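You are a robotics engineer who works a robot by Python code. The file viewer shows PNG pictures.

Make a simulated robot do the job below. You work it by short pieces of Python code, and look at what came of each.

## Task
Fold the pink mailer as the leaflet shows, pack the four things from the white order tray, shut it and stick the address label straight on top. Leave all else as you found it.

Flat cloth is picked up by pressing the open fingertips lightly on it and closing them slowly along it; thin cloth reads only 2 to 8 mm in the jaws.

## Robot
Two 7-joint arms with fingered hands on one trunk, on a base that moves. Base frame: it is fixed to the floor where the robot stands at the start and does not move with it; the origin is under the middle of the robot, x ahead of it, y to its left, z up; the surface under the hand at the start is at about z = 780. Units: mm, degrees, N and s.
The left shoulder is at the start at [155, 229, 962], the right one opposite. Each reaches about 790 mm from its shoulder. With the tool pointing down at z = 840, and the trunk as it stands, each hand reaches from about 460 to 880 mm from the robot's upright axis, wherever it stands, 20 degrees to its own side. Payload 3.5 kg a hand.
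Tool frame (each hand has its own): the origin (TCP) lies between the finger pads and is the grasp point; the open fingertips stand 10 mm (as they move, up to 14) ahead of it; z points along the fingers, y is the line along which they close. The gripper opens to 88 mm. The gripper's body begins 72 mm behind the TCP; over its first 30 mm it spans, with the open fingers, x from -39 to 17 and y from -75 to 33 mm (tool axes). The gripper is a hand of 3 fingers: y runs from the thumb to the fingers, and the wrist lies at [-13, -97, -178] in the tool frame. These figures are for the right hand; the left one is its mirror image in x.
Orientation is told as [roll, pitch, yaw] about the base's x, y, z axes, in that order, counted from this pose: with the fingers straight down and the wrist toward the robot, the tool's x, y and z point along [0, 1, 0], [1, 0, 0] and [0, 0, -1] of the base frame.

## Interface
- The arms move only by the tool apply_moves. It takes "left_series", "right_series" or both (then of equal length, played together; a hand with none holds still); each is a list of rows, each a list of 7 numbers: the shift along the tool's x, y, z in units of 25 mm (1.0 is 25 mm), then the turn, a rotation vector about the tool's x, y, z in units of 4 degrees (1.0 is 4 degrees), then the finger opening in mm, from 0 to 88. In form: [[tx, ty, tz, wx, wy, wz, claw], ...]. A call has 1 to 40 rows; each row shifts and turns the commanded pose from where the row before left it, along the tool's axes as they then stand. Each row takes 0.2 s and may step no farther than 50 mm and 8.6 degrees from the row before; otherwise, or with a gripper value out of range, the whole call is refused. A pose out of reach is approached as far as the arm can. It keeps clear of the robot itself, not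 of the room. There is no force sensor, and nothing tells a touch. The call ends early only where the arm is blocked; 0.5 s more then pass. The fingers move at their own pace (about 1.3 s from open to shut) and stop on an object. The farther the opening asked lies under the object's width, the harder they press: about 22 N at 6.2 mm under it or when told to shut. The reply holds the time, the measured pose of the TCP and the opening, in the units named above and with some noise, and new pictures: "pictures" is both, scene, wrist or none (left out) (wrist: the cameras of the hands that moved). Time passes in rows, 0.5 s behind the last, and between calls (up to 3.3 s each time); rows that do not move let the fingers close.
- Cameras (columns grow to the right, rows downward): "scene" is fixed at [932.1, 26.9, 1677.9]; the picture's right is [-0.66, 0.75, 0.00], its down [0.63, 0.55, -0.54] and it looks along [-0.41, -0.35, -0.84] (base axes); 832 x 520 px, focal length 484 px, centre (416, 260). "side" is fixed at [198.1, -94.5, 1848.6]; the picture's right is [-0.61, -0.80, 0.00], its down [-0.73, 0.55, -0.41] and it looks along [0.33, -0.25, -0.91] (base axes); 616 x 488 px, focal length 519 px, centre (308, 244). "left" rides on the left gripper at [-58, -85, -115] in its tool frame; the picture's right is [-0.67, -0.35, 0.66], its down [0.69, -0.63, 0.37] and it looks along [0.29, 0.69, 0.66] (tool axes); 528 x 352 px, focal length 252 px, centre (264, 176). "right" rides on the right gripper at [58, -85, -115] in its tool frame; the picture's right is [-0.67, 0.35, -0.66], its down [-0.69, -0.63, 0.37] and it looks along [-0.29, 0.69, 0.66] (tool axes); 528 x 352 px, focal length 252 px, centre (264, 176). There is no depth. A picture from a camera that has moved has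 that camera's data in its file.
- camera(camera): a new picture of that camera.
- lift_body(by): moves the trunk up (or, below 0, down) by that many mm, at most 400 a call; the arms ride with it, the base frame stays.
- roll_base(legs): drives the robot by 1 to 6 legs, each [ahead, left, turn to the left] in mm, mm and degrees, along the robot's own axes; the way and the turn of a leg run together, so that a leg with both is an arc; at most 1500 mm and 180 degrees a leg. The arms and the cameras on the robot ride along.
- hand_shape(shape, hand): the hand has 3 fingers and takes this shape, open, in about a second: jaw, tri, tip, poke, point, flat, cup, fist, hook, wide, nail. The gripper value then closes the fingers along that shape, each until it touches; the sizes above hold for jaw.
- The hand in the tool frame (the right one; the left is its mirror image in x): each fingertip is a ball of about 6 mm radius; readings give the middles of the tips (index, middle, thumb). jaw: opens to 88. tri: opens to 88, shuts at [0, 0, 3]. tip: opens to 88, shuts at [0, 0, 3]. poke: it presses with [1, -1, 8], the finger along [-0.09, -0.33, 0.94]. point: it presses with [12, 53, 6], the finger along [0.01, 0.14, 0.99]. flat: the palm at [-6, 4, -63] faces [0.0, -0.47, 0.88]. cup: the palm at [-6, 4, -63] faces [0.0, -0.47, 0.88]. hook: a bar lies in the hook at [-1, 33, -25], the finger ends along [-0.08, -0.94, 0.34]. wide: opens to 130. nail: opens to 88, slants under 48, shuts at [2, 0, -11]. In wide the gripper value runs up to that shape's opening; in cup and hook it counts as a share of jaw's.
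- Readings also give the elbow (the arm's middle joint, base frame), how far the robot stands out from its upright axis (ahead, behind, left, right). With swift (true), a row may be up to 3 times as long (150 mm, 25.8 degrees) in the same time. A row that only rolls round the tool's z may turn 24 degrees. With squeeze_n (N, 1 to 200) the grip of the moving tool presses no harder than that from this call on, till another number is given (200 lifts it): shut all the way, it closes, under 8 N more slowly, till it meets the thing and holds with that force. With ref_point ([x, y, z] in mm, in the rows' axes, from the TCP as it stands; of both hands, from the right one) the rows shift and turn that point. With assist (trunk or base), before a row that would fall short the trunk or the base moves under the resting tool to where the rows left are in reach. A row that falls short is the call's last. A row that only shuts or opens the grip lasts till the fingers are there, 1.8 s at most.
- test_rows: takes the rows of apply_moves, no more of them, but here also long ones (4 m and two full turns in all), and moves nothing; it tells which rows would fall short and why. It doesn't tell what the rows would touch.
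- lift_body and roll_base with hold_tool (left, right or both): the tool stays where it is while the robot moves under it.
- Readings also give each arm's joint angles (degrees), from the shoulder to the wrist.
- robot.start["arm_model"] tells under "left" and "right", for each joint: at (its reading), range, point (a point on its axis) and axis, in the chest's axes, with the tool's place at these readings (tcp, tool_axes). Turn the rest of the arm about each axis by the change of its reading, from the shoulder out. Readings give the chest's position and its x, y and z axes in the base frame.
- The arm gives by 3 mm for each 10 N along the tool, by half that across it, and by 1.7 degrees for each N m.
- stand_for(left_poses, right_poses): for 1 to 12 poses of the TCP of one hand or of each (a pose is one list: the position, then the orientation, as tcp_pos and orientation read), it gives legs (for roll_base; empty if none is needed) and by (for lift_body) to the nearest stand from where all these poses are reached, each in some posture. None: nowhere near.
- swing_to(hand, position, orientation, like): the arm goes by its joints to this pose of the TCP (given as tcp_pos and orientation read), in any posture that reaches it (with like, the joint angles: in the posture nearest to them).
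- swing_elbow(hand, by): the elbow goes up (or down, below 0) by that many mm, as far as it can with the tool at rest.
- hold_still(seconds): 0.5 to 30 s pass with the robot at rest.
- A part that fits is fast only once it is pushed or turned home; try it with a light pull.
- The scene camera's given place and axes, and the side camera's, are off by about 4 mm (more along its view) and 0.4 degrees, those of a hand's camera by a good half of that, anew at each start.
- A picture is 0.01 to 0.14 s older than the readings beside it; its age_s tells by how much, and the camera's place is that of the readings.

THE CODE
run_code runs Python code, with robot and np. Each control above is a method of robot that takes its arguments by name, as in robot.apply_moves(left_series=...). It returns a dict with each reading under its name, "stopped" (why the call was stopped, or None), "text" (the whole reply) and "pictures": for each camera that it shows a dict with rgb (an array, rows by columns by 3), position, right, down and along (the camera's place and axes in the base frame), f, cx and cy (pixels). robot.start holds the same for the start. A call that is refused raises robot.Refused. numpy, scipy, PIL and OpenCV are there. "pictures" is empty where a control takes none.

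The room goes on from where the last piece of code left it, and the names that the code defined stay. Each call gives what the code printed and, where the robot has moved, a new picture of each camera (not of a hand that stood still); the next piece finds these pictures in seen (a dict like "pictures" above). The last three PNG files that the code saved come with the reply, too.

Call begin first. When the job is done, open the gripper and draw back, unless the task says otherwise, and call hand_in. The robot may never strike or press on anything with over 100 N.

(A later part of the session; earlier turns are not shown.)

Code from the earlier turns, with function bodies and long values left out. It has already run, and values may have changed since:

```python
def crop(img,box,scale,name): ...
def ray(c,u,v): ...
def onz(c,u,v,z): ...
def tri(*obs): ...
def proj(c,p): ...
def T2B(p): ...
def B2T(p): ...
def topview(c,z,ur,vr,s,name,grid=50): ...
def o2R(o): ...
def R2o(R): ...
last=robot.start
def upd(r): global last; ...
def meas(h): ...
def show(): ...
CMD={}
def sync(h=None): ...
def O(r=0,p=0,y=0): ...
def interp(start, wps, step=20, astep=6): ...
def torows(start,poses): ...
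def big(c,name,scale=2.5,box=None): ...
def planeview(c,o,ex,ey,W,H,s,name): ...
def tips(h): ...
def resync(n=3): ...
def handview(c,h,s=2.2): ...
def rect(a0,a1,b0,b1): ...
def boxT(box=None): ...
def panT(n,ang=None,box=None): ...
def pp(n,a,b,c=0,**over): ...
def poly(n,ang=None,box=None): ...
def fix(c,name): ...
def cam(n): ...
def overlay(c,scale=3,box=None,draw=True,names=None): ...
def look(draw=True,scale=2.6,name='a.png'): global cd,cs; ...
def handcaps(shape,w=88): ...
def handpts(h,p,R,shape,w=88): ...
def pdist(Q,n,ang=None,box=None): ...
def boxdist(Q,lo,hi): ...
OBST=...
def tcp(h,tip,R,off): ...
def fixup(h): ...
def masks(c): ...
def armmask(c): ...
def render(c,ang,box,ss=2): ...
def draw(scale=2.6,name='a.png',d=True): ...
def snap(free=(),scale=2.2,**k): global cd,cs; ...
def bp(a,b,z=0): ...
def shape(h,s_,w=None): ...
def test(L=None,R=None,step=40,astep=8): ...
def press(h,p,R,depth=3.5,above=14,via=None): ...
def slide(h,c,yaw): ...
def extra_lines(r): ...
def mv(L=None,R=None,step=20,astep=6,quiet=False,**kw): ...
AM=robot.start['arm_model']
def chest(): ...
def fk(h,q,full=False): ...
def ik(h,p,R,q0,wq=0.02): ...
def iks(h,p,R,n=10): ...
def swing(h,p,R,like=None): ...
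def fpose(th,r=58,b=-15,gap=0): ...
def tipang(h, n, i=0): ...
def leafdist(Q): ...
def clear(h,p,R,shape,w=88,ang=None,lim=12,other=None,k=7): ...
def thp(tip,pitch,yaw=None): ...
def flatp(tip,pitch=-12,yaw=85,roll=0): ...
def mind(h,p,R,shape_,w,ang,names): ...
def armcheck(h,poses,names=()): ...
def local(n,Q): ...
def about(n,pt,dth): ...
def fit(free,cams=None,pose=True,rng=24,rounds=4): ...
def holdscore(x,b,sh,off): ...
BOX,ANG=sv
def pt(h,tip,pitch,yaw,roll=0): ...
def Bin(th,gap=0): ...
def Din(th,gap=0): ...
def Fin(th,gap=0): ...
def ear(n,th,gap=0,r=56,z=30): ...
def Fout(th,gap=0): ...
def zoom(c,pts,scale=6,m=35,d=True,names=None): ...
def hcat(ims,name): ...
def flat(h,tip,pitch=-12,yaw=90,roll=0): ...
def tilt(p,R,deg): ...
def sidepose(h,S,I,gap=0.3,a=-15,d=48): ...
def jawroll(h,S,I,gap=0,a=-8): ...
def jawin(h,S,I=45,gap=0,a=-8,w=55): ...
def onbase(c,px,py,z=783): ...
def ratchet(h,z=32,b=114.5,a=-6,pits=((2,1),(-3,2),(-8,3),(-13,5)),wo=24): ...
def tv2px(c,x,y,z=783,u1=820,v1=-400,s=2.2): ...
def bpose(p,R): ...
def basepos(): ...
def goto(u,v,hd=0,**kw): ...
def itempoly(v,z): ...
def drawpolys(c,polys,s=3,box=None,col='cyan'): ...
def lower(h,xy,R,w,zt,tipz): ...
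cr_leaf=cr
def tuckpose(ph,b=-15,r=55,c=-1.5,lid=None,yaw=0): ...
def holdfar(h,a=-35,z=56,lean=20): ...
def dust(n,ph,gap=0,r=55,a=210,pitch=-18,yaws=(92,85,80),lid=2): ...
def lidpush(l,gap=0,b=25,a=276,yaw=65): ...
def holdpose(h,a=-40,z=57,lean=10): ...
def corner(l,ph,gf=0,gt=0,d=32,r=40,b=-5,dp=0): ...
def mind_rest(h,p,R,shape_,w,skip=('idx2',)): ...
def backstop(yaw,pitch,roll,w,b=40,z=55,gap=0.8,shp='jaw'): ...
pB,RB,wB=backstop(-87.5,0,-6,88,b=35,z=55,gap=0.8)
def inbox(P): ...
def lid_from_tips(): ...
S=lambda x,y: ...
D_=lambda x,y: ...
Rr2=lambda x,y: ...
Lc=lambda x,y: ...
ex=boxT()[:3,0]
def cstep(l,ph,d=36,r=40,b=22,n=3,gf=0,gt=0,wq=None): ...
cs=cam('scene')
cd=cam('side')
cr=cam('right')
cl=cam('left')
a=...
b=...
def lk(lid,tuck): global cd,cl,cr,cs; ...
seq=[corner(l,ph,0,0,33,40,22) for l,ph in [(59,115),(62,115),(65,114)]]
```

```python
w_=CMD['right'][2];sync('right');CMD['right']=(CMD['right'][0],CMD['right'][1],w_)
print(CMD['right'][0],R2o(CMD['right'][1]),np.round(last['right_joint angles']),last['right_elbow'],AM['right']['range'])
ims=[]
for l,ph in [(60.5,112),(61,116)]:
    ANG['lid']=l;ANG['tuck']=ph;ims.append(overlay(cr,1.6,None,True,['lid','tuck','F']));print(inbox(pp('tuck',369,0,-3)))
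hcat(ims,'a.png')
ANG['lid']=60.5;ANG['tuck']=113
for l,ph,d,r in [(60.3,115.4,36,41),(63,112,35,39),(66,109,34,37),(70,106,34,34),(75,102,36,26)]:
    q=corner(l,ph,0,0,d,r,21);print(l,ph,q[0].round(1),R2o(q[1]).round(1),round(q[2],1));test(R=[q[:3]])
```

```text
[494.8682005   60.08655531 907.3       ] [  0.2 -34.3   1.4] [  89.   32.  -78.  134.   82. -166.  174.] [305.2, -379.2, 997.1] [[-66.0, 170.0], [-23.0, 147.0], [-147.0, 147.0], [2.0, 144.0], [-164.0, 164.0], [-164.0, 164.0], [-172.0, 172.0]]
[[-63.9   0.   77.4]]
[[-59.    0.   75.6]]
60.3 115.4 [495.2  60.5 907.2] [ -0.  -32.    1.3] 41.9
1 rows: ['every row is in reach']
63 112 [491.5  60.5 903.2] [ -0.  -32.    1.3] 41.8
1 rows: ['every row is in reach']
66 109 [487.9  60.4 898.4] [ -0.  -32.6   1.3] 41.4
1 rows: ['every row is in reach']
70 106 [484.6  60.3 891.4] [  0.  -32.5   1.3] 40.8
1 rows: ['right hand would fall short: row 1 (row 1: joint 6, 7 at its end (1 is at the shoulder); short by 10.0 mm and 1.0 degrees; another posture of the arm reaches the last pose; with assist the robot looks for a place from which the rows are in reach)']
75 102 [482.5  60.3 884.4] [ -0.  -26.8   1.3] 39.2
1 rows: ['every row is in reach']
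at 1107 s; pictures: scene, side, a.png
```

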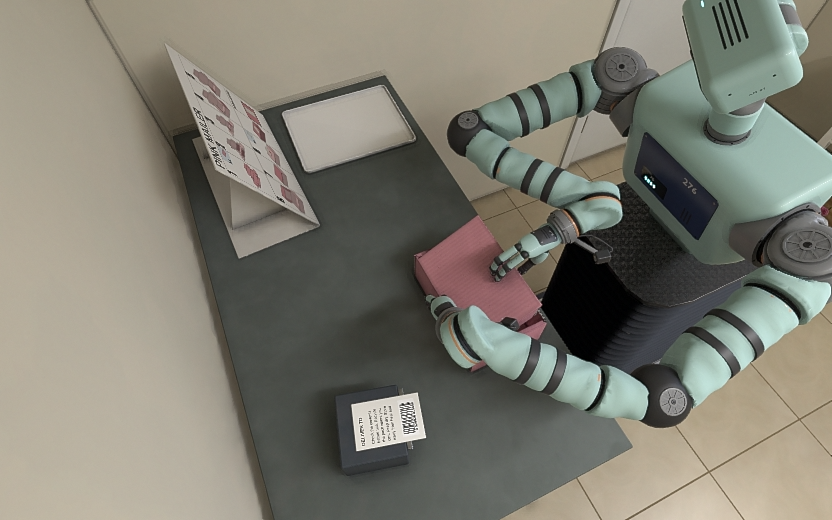

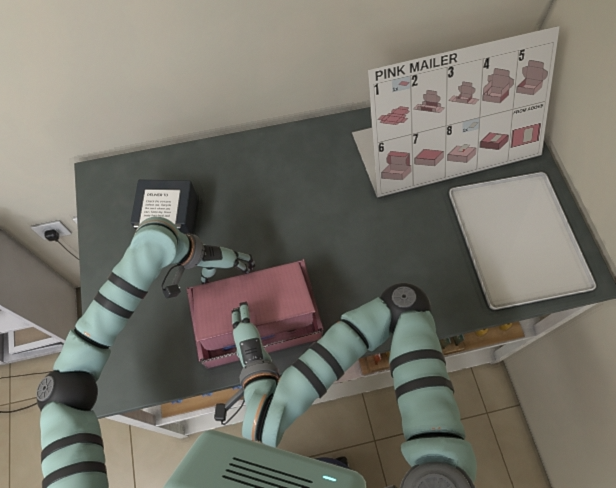

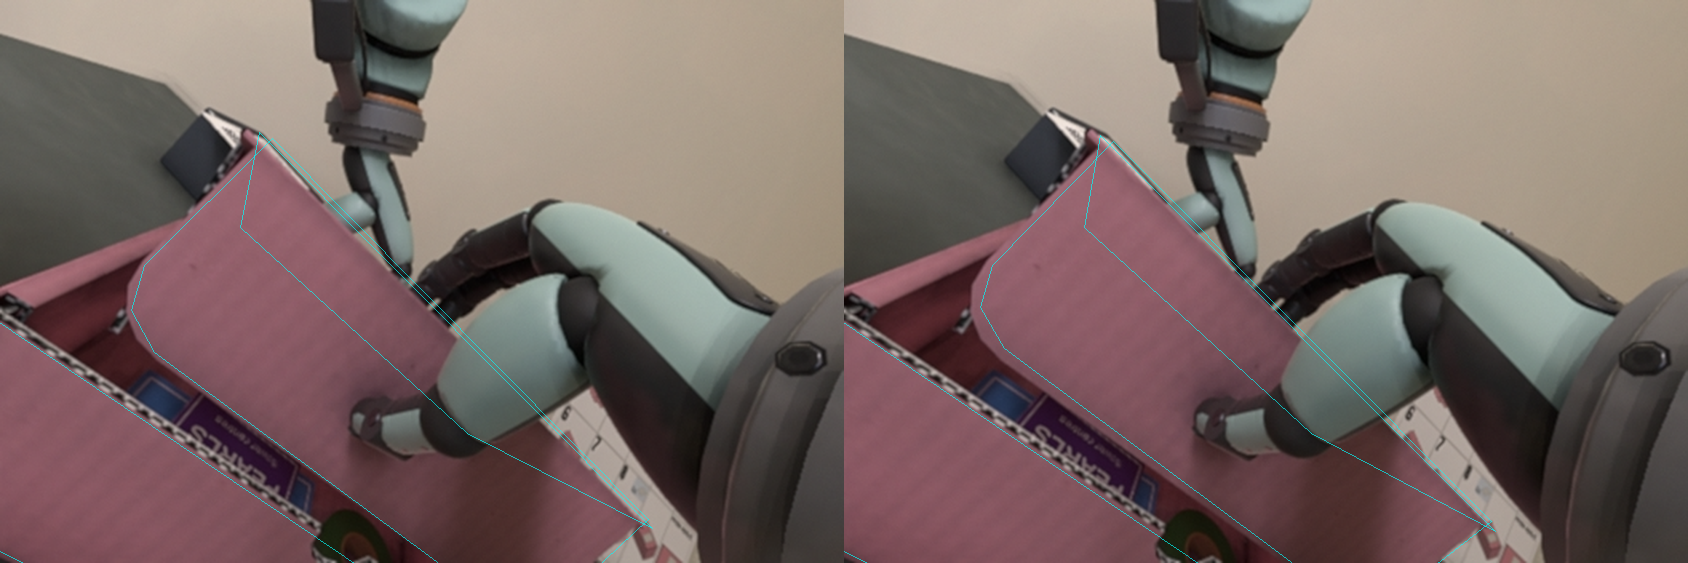

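```python
plan=[(63,113,37,38),(66,110,38,35),(69,106,39,31)]
seq=[corner(l,ph,0,0,d,r,21) for l,ph,d,r in plan]
for q in seq: print(q[0].round(1),R2o(q[1]).round(1),round(q[2],1))
Rw=[(q[0],q[1],w_,2) for q in seq]
if test(R=Rw):
    mv(R=Rw,step=5,astep=3)
    print(lid_from_tips())
    lk(69,102)
```

```text
[492.8  60.5 903.2] [  0.  -29.9   1.3] 41.8
[490.3  60.4 898.6] [  0.  -27.9   1.3] 42.1
[488.   60.4 894.4] [ -0.  -24.8   1.3] 42.4
6 rows: ['every row is in reach']
right at [488.   61.1 894.9] [ -0.  -25.1   1.3] err [0.  0.7 0.5] w 41.3 q [96, 34, -80, 134, 86, -151, 170]
([69.6, 69.3], 106.0, array([259.5,  26.7,  -9.2]), array([328.5,  21.5,  -9.2]))
tip [[-75.2   0.   58. ]]
at 1112 s; pictures: scene, right, side, a.png, c.png
```

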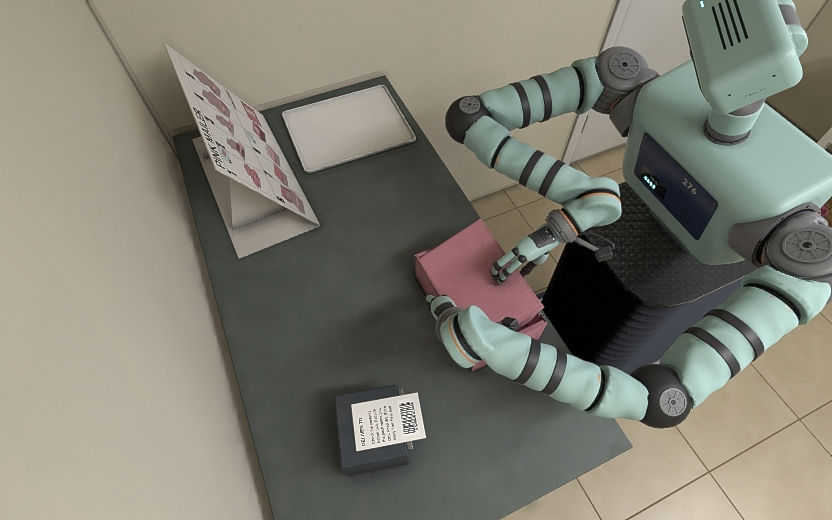

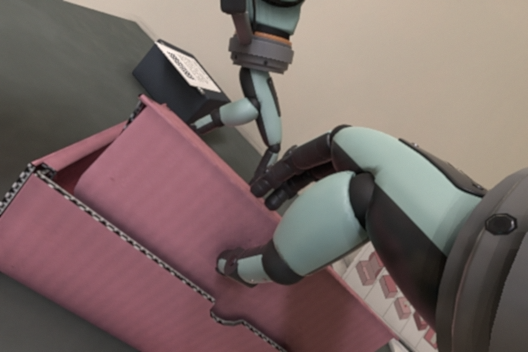

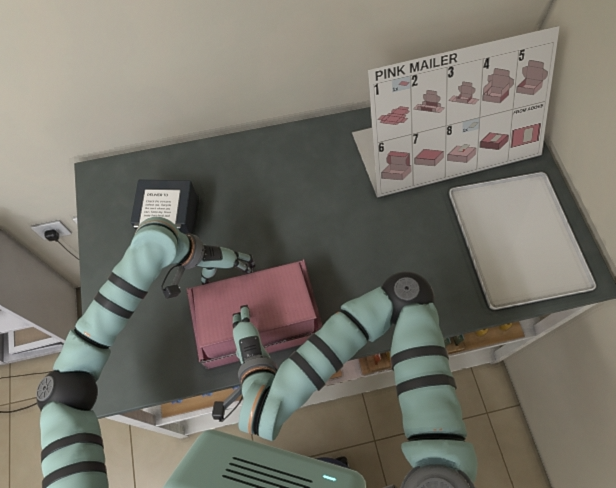

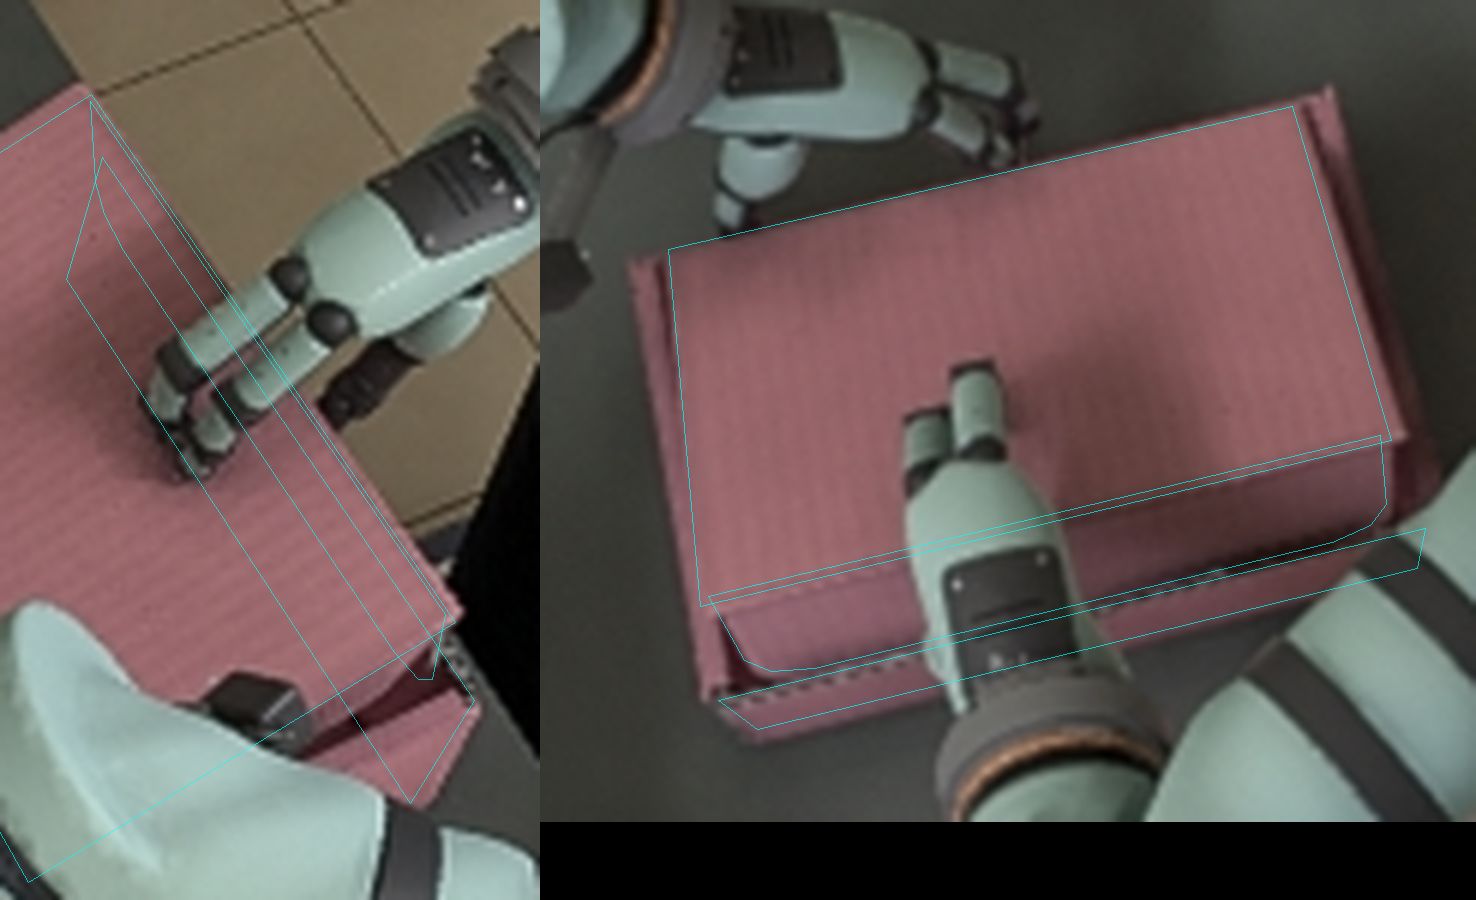

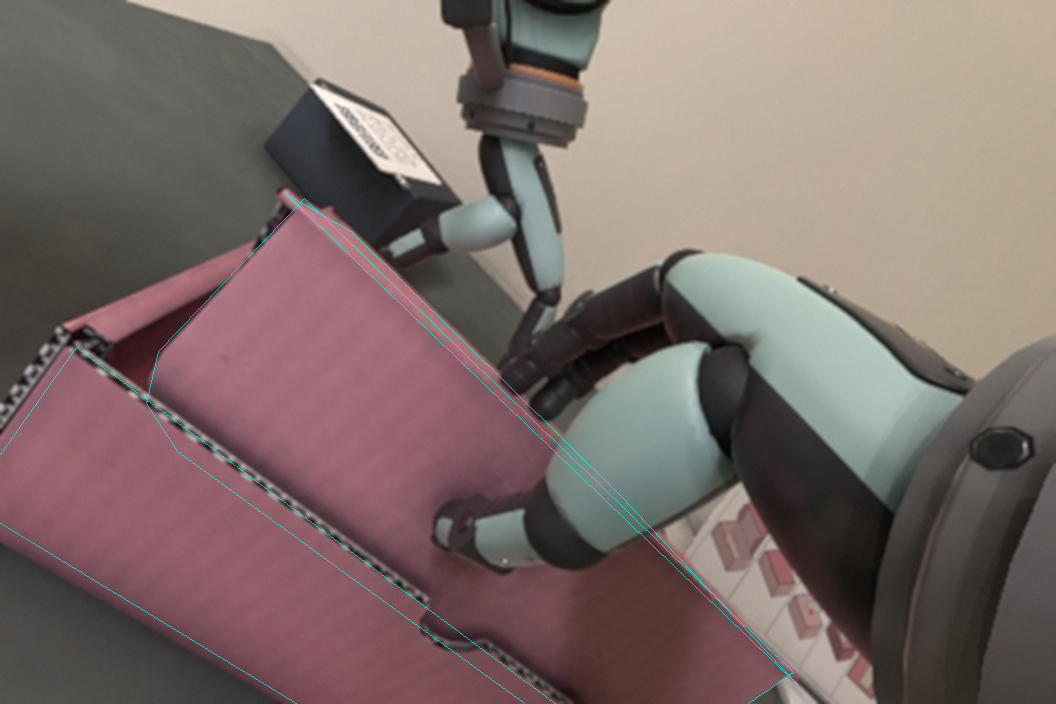

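```python
def fpose(l,pitch,a=260,b=21,w=41.3,c=-9.2):
    R_=O(0,pitch,BOX['yaw']);fi=pp('lid',a,b,c,lid=l)
    return fi-R_@np.array([0,w/2+6.2,2.5]),R_,w_
print(last['right_fingertips'])
plan=[(69.5,-25,106),(73,-22,102),(76,-18,99),(77,-10,98),(78,-2,97),(80,4,96),(83,7,94)]
Rw=[]
for l,pi,ph in plan:
    q=fpose(l,pi);Rw.append(q+(2,));print(l,q[0].round(1),clear('right',q[0],q[1],'jaw',41.3,ang={'lid':l,'tuck':ph},lim=8,other=('left',)+CMD['left'][:2]+('jaw',88)))
if test(R=Rw[1:]):
    mv(R=Rw[1:],step=5,astep=4)
    print(lid_from_tips())
    lk(83,95)
```

```text
[[5.0, 25.9, 3.5], [-9.9, 27.3, 4.2], [-0.2, -28.3, 3.7]]
69.5 [487.2  60.4 894. ] lid/mid2:-0.1 lid/idx2:0.2 tuck/thb2:0.4 tuck/thb1:7.6
73 [484.1  60.3 889.2] lid/mid2:-0.2 lid/idx2:0.2 tuck/thb2:1.3
76 [481.6  60.2 885.6] lid/mid2:-0.2 lid/idx2:0.2 tuck/thb2:2.9
77 [480.5  60.2 887.5] lid/mid2:-0.3 lid/idx2:0.2 tuck/thb2:5.3
78 [479.8  60.2 889.4] lid/mid2:-0.3 lid/idx2:0.2 tuck/thb2:6.7
80 [479.1  60.2 888.5] lid/mid2:-0.3 lid/idx2:0.2 tuck/thb2:7.7
83 [478.1  60.2 884.2] lid/mid2:-0.3 lid/idx2:0.2
12 rows: ['every row is in reach']
right at [478.6  62.2 885.3] [-0.1  6.7  1.1] err [0.5 2.  1.1] w 40.3 q [92, 36, -63, 122, 105, -132, 144]
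([82.9, 82.9], 124.9, array([260.5,  27.9,  -9.2]), array([281.9,  23. ,  -9.2]))
tip [[-75.7  -0.   21.9]]
at 1117 s; pictures: scene, right, left, side, a.png, c.png
```

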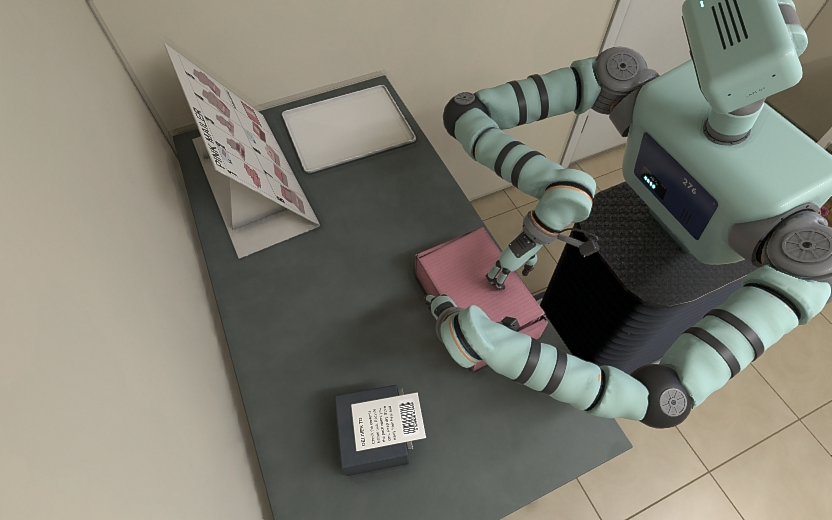

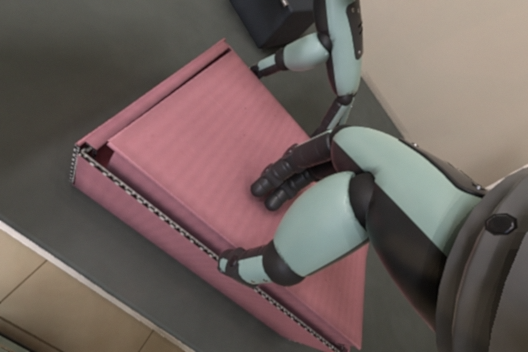

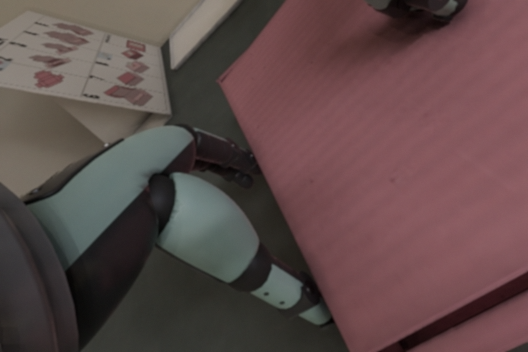

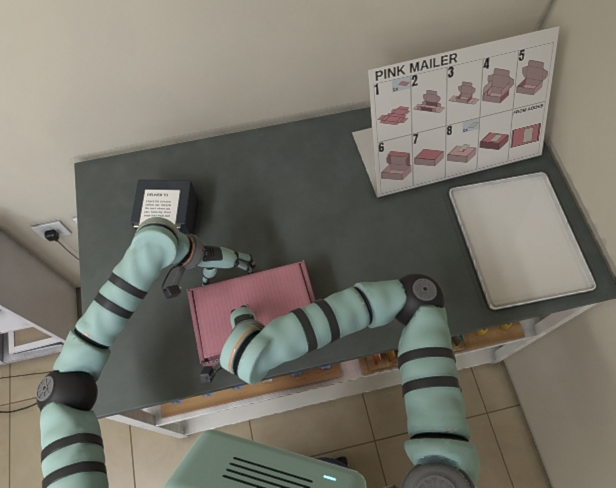

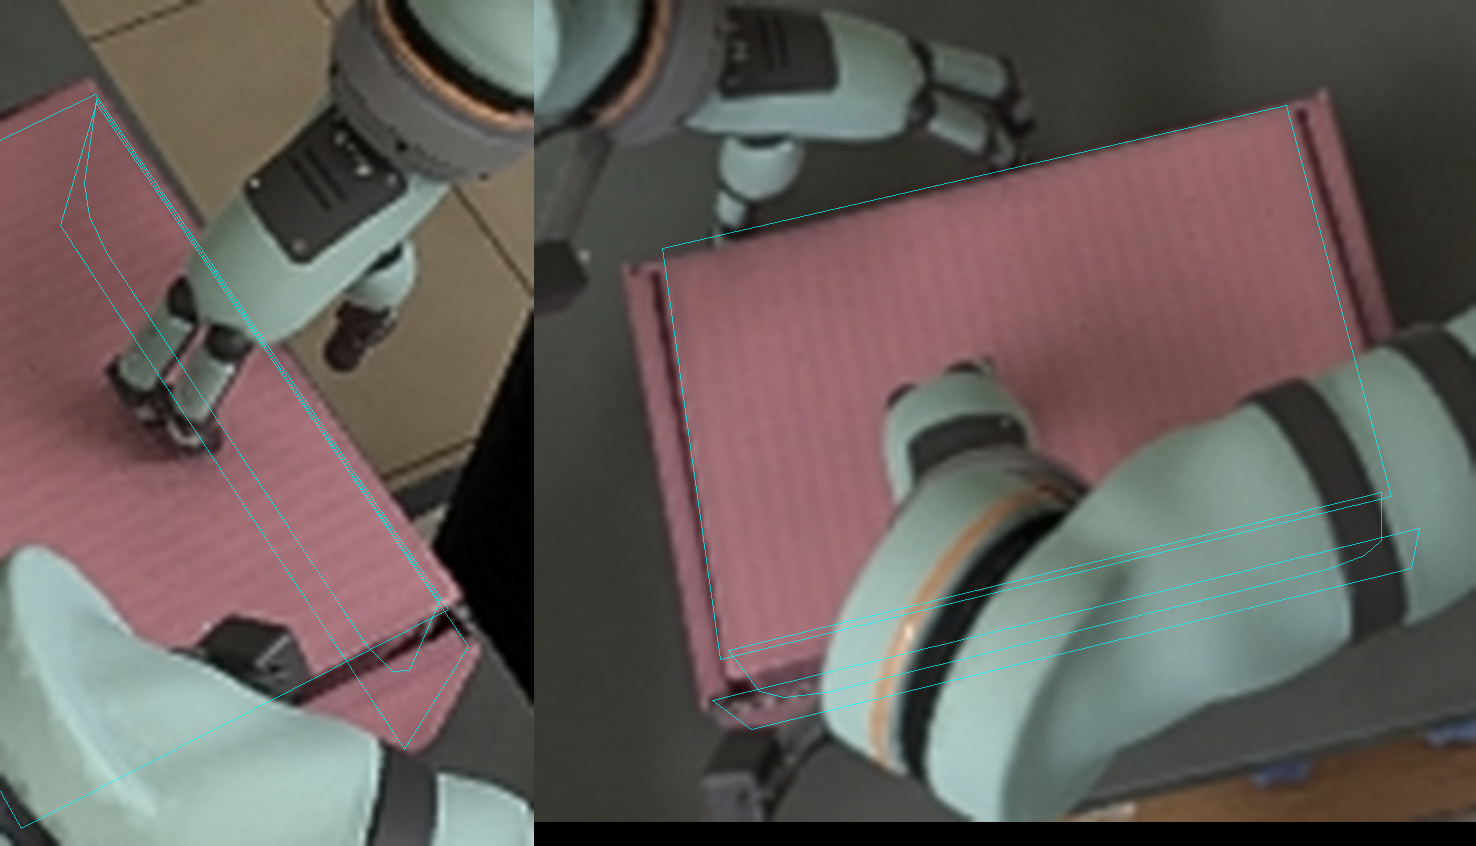

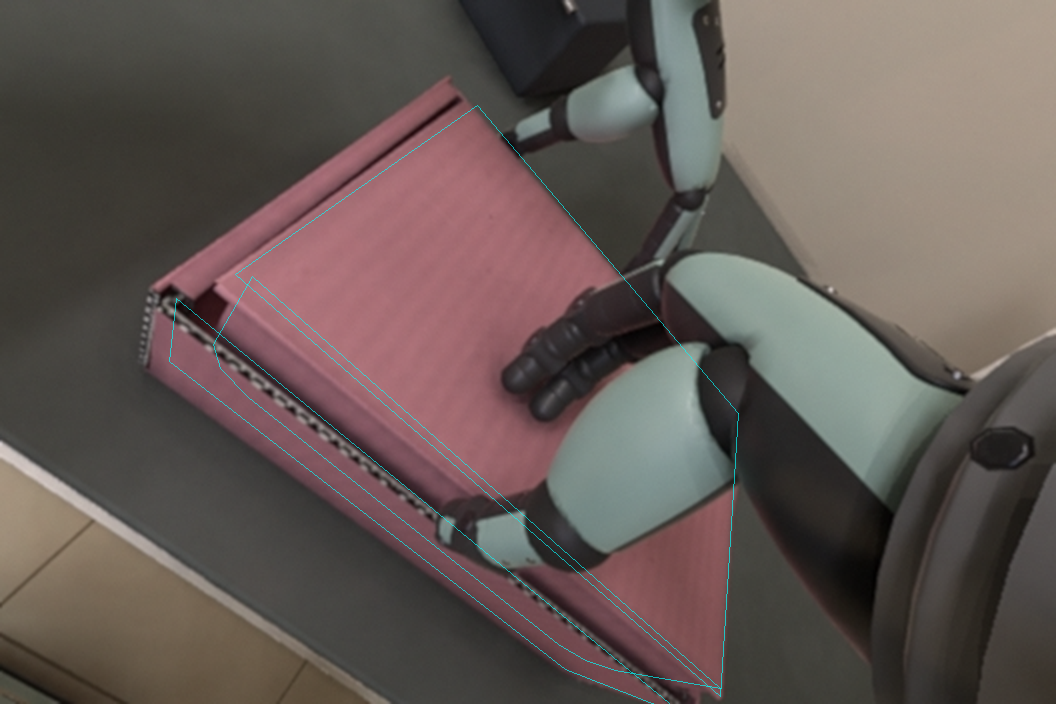

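```python
fixup('right')
Rw=[fpose(l,8,b=22.5)+(2,) for l in (85.5,88,90.3)]
if test(R=Rw):
    mv(R=Rw,step=4,astep=4)
    print(lid_from_tips(),inbox(tips('right')))
    BOX['c'][0]-=3;lk(90,90);BOX['c'][0]+=3
```

```text
6 rows: ['every row is in reach']
right at [476.4  62.5 868.6] [-0.2  7.8  1.3] err [ 0.1  0.9 -2.2] w 40.9 q [90, 36, -64, 121, 103, -131, 143]
([91.8, 91.8], 110.1, array([260.7,  28.3,  -9.1]), array([276.1,  23.2,  -9.2])) [[-35.2  28.3  78.6]
 [-35.9  15.1  78.7]
 [-87.5  23.2  87.7]]
tip [[-74.5   0.    3.8]]
at 1119 s; pictures: scene, right, side, a.png, c.png
```

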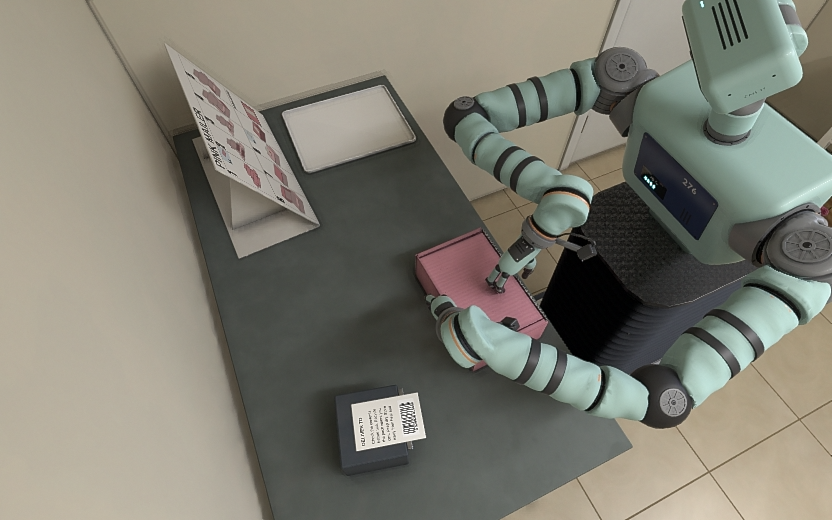

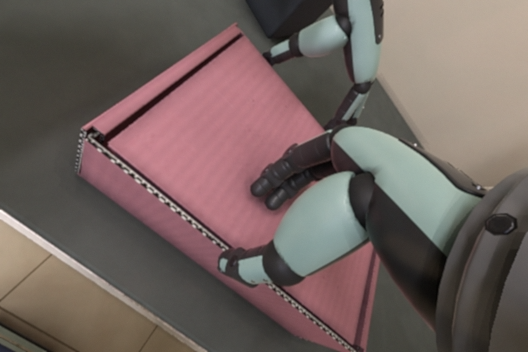

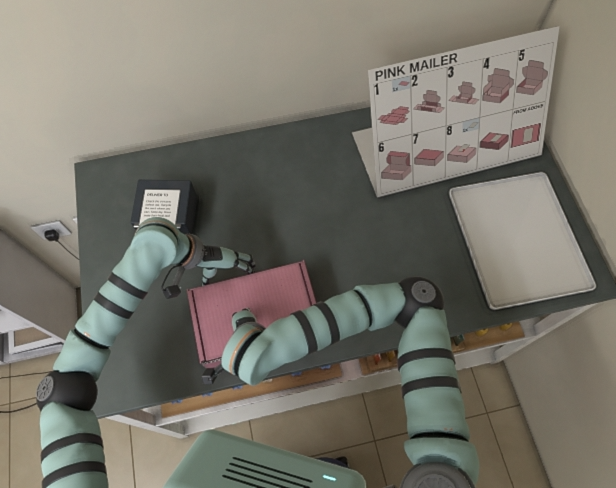

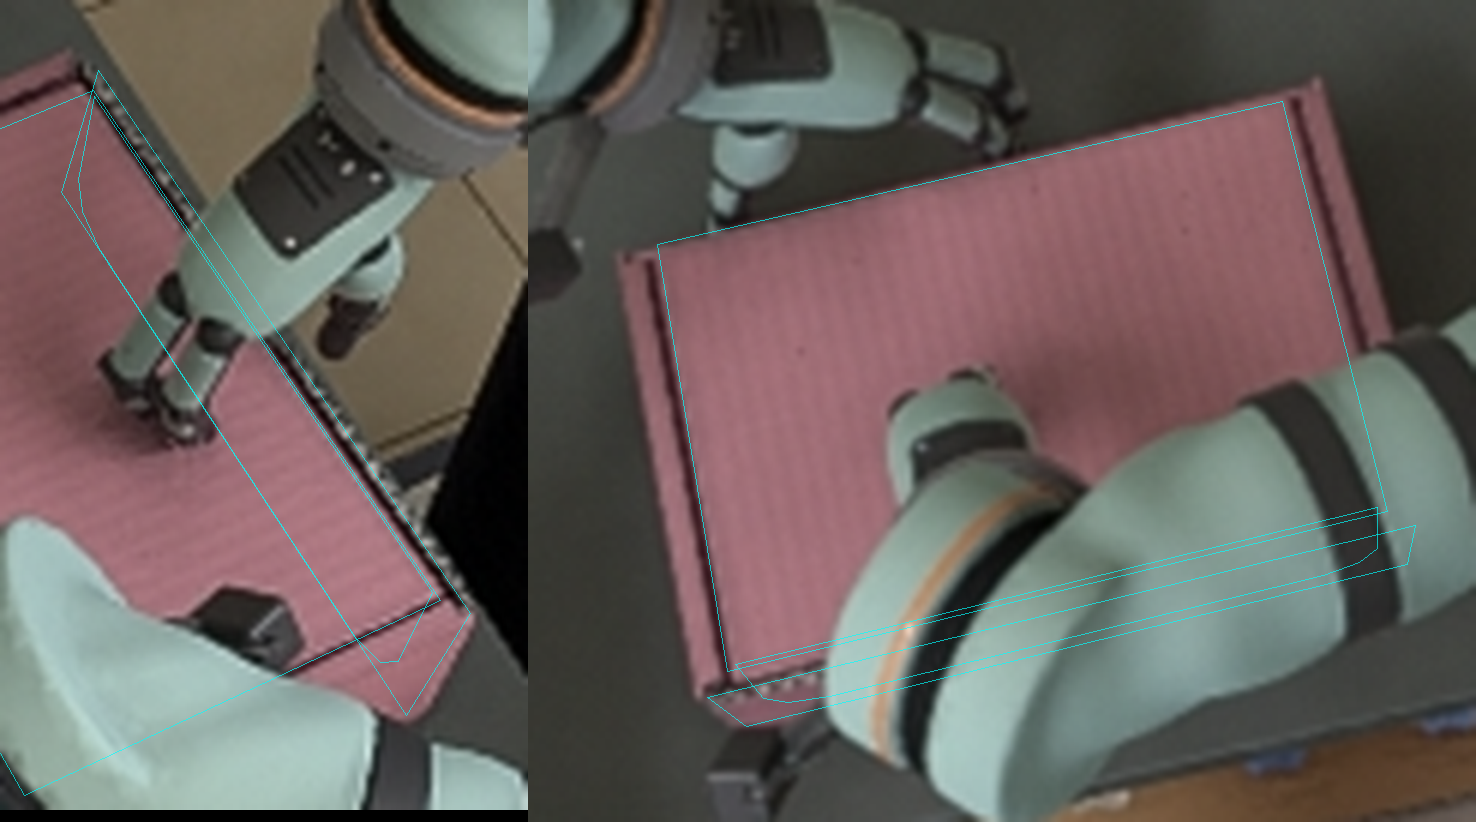

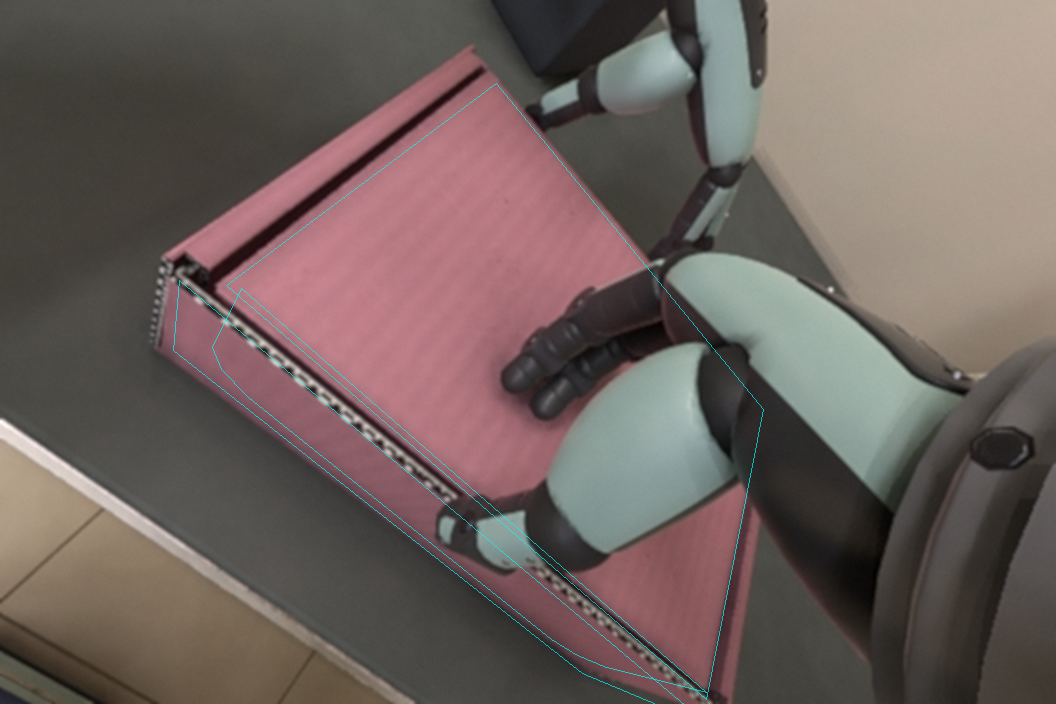

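```python
pL=CMD['left'][0]
print(OBST)
L=[(pL+ex*12,RB,88),(pL+ex*14+[0,0,110],RB,88),(np.array([620,260,980.]),O(0,0,-40),88),(np.array([640,260,960.]),O(0,-10,-10),88)]
ok=test(L=L);armcheck('left',[(a,b) for a,b,c in L],['lid','SL'])
for q in interp(CMD['left'],L,40,15): print(q[0].round(0),clear('left',q[0],q[1],'jaw',88,other=('right',)+CMD['right'][:2]+('jaw',41),lim=20,k=3))
if ok:
    mv(L=L,step=20)
    cl=cam('left');big(cl,'b.png',2.4)
    cs=cam('scene');cd=cam('side')
    P=np.array([[720,120,780],[910,120,780],[910,300,870],[720,300,870]])
    a,ba=zoom(cs,P,7,6,False);b,bb=zoom(cd,P,8,6,False);print(ba,bb);hcat([a,b],'a.png')
```

```text
{'table': ((413, -730, 750), (1020, 405, 780.5)), 'tray': ((444, -692, 780), (746, -446, 793)), 'disp': ((755, 125, 780), (905, 275, 870))}
14 rows: ['every row is in reach']
left keep worst (108, 'SL', 0) elbow z [975, 1039, 1050, 1026]
left mid worst (105, 'SL', 0) elbow z [961, 1021, 1040, 1021]
[635.  82. 838.] B/thb1:11.0 B/thb2:11.6 lid/thb1:12.5
[636.  82. 875.] B/thb2:18.9 lid/thb2:19.1
[637.  82. 911.] 
[637.  82. 948.] 
[634. 117. 954.] 
[630. 153. 961.] 
[627. 189. 967.] 
[623. 224. 974.] 
[620. 260. 980.] 
[627. 260. 973.] 
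[633. 260. 967.] 
[640. 260. 960.] 
left at [638.6 260.9 962.2] [ -0.2 -10.2  -9.8] err [-1.4  0.9  2.2] w 85.2 q [80, 69, -46, 111, 82, -85, 76]
(308, 369, 461, 519) (100, 166, 213, 255)
at 1124 s; pictures: scene, left, side, b.png, a.png
```

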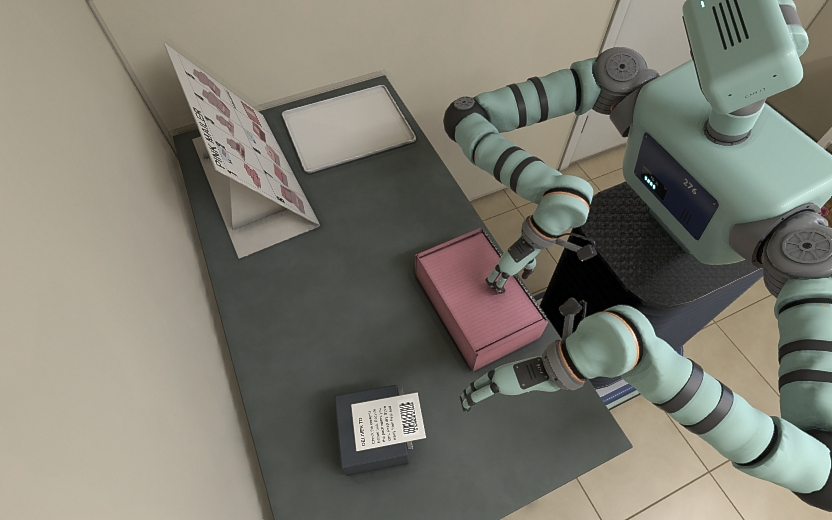

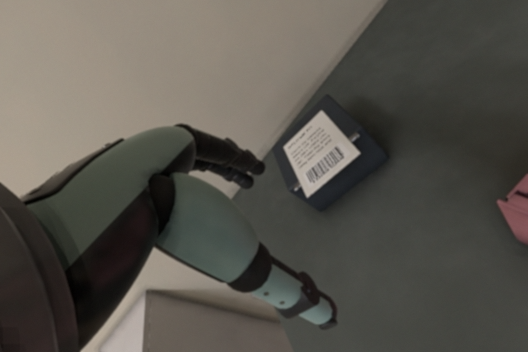

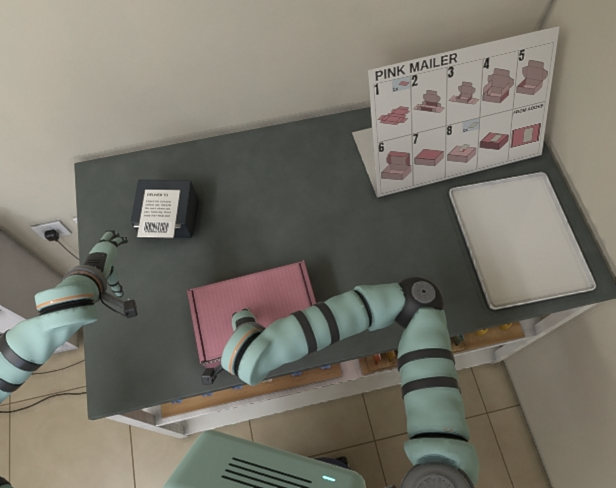

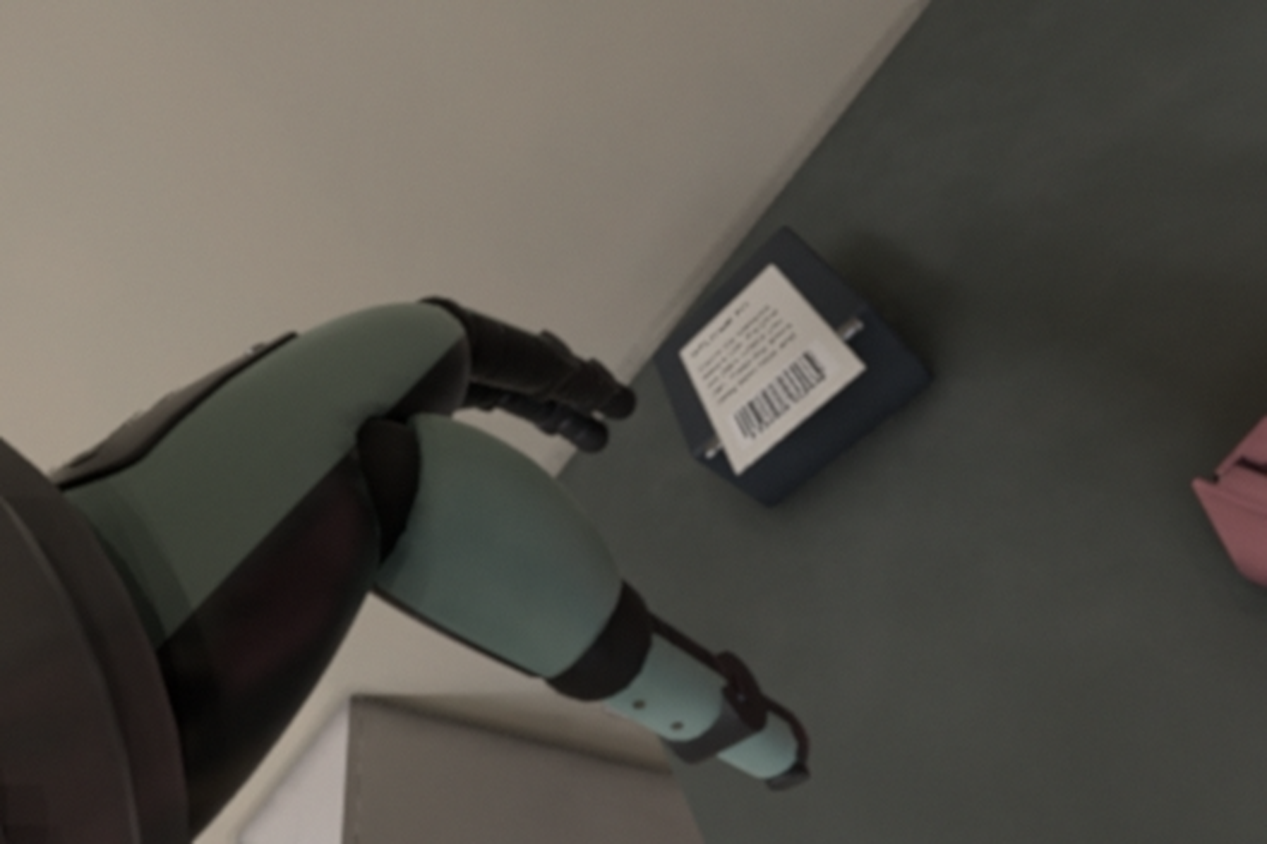

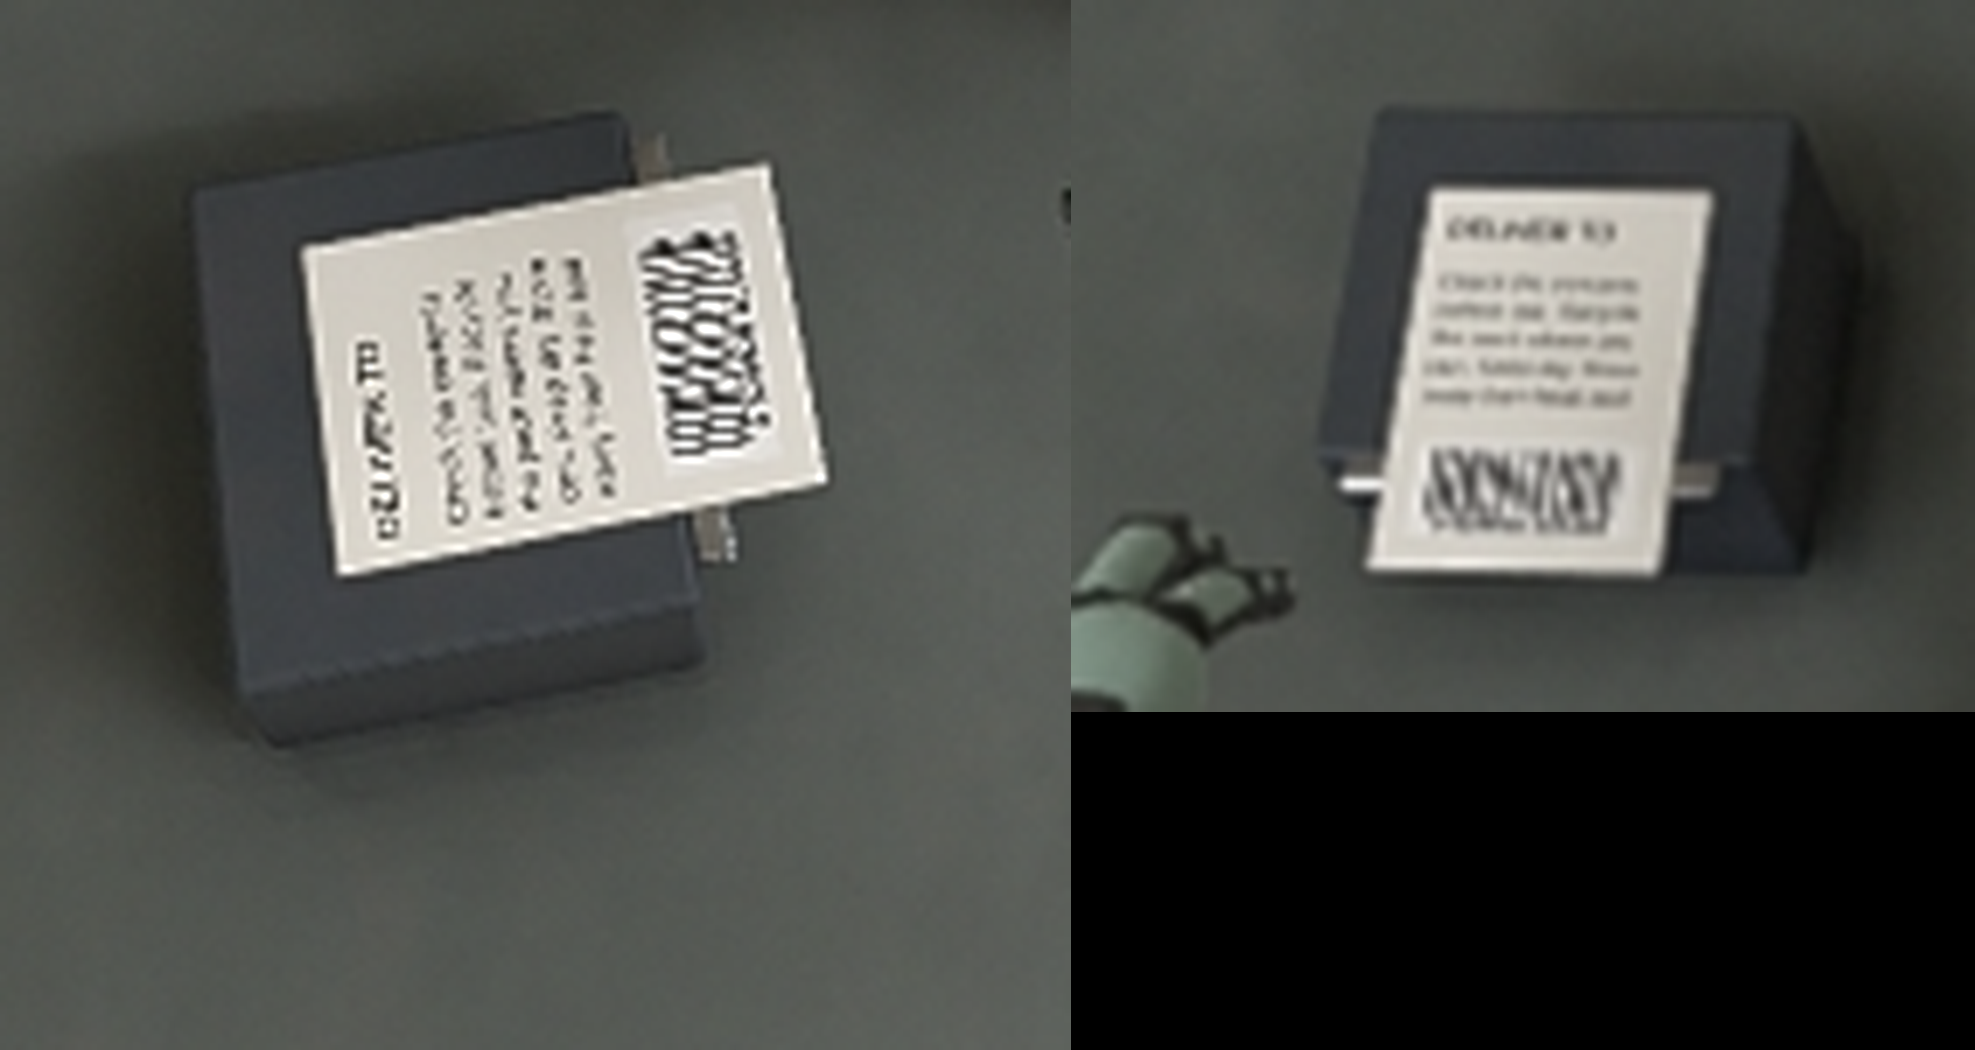

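```python
S=lambda x,y:(cs,308+x/7,369+y/7);D_=lambda x,y:(cd,100+(x-1071)/8,166+y/8);Lc=lambda x,y:(cl,x/2.4,y/2.4)
LAB={}
for n,obs in dict(FL=[S(338,578),D_(1432,187),Lc(679,353)],FR=[S(302,246),D_(1715,192),Lc(772,263)],NR=[S(769,163),D_(1661,575),Lc(866,368)],NL=[S(829,483),D_(1367,570),Lc(737,474)],
   barR=[S(665,135),D_(1718,493),Lc(862,325)],barL=[S(738,560),D_(1338,490),Lc(708,460)],bodyR=[S(625,113),D_(1752,460),Lc(864,304)],bodyL=[S(698,598),D_(1316,455),Lc(693,453)]).items():
    p,e=tri(*obs);p=B2T(p);LAB[n]=p;print(n,p.round(1),np.round(e,1))
for a,b in [('FL','FR'),('NL','NR'),('NL','FL'),('NR','FR')]:
    d=LAB[b]-LAB[a];print(a,b,np.linalg.norm(d).round(1),np.degrees(np.arctan2(d[1],d[0])).round(1))
upd(robot.hold_still(seconds=25))
big(cr_leaf,'a.png',3)
big(cd,'b.png',7,(375,100,560,200))
```

```text
FL [858.5 224.4 854.8] [0.3 0.6 0.4]
FR [839.8 148.9 855. ] [0.3 0.2 0.5]
NR [728.1 176.6 853.2] [0.2 0.5 0.5]
NL [746.4 251.7 853.7] [0.6 1.  0.5]
barR [748.8 159.4 852.8] [0.1 0.3 0.3]
barL [772.7 258.  851.5] [0.4 0.8 0.5]
bodyR [756.  150.  853.5] [0.7 0.6 0.1]
bodyL [784.3 261.9 852.7] [0.5 1.4 1.1]
FL FR 77.8 -103.9
NL NR 77.3 -103.7
NL FL 115.4 -13.7
NR FR 115.1 -13.9
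at 1149 s; pictures: scene, side, a.png, b.png
```

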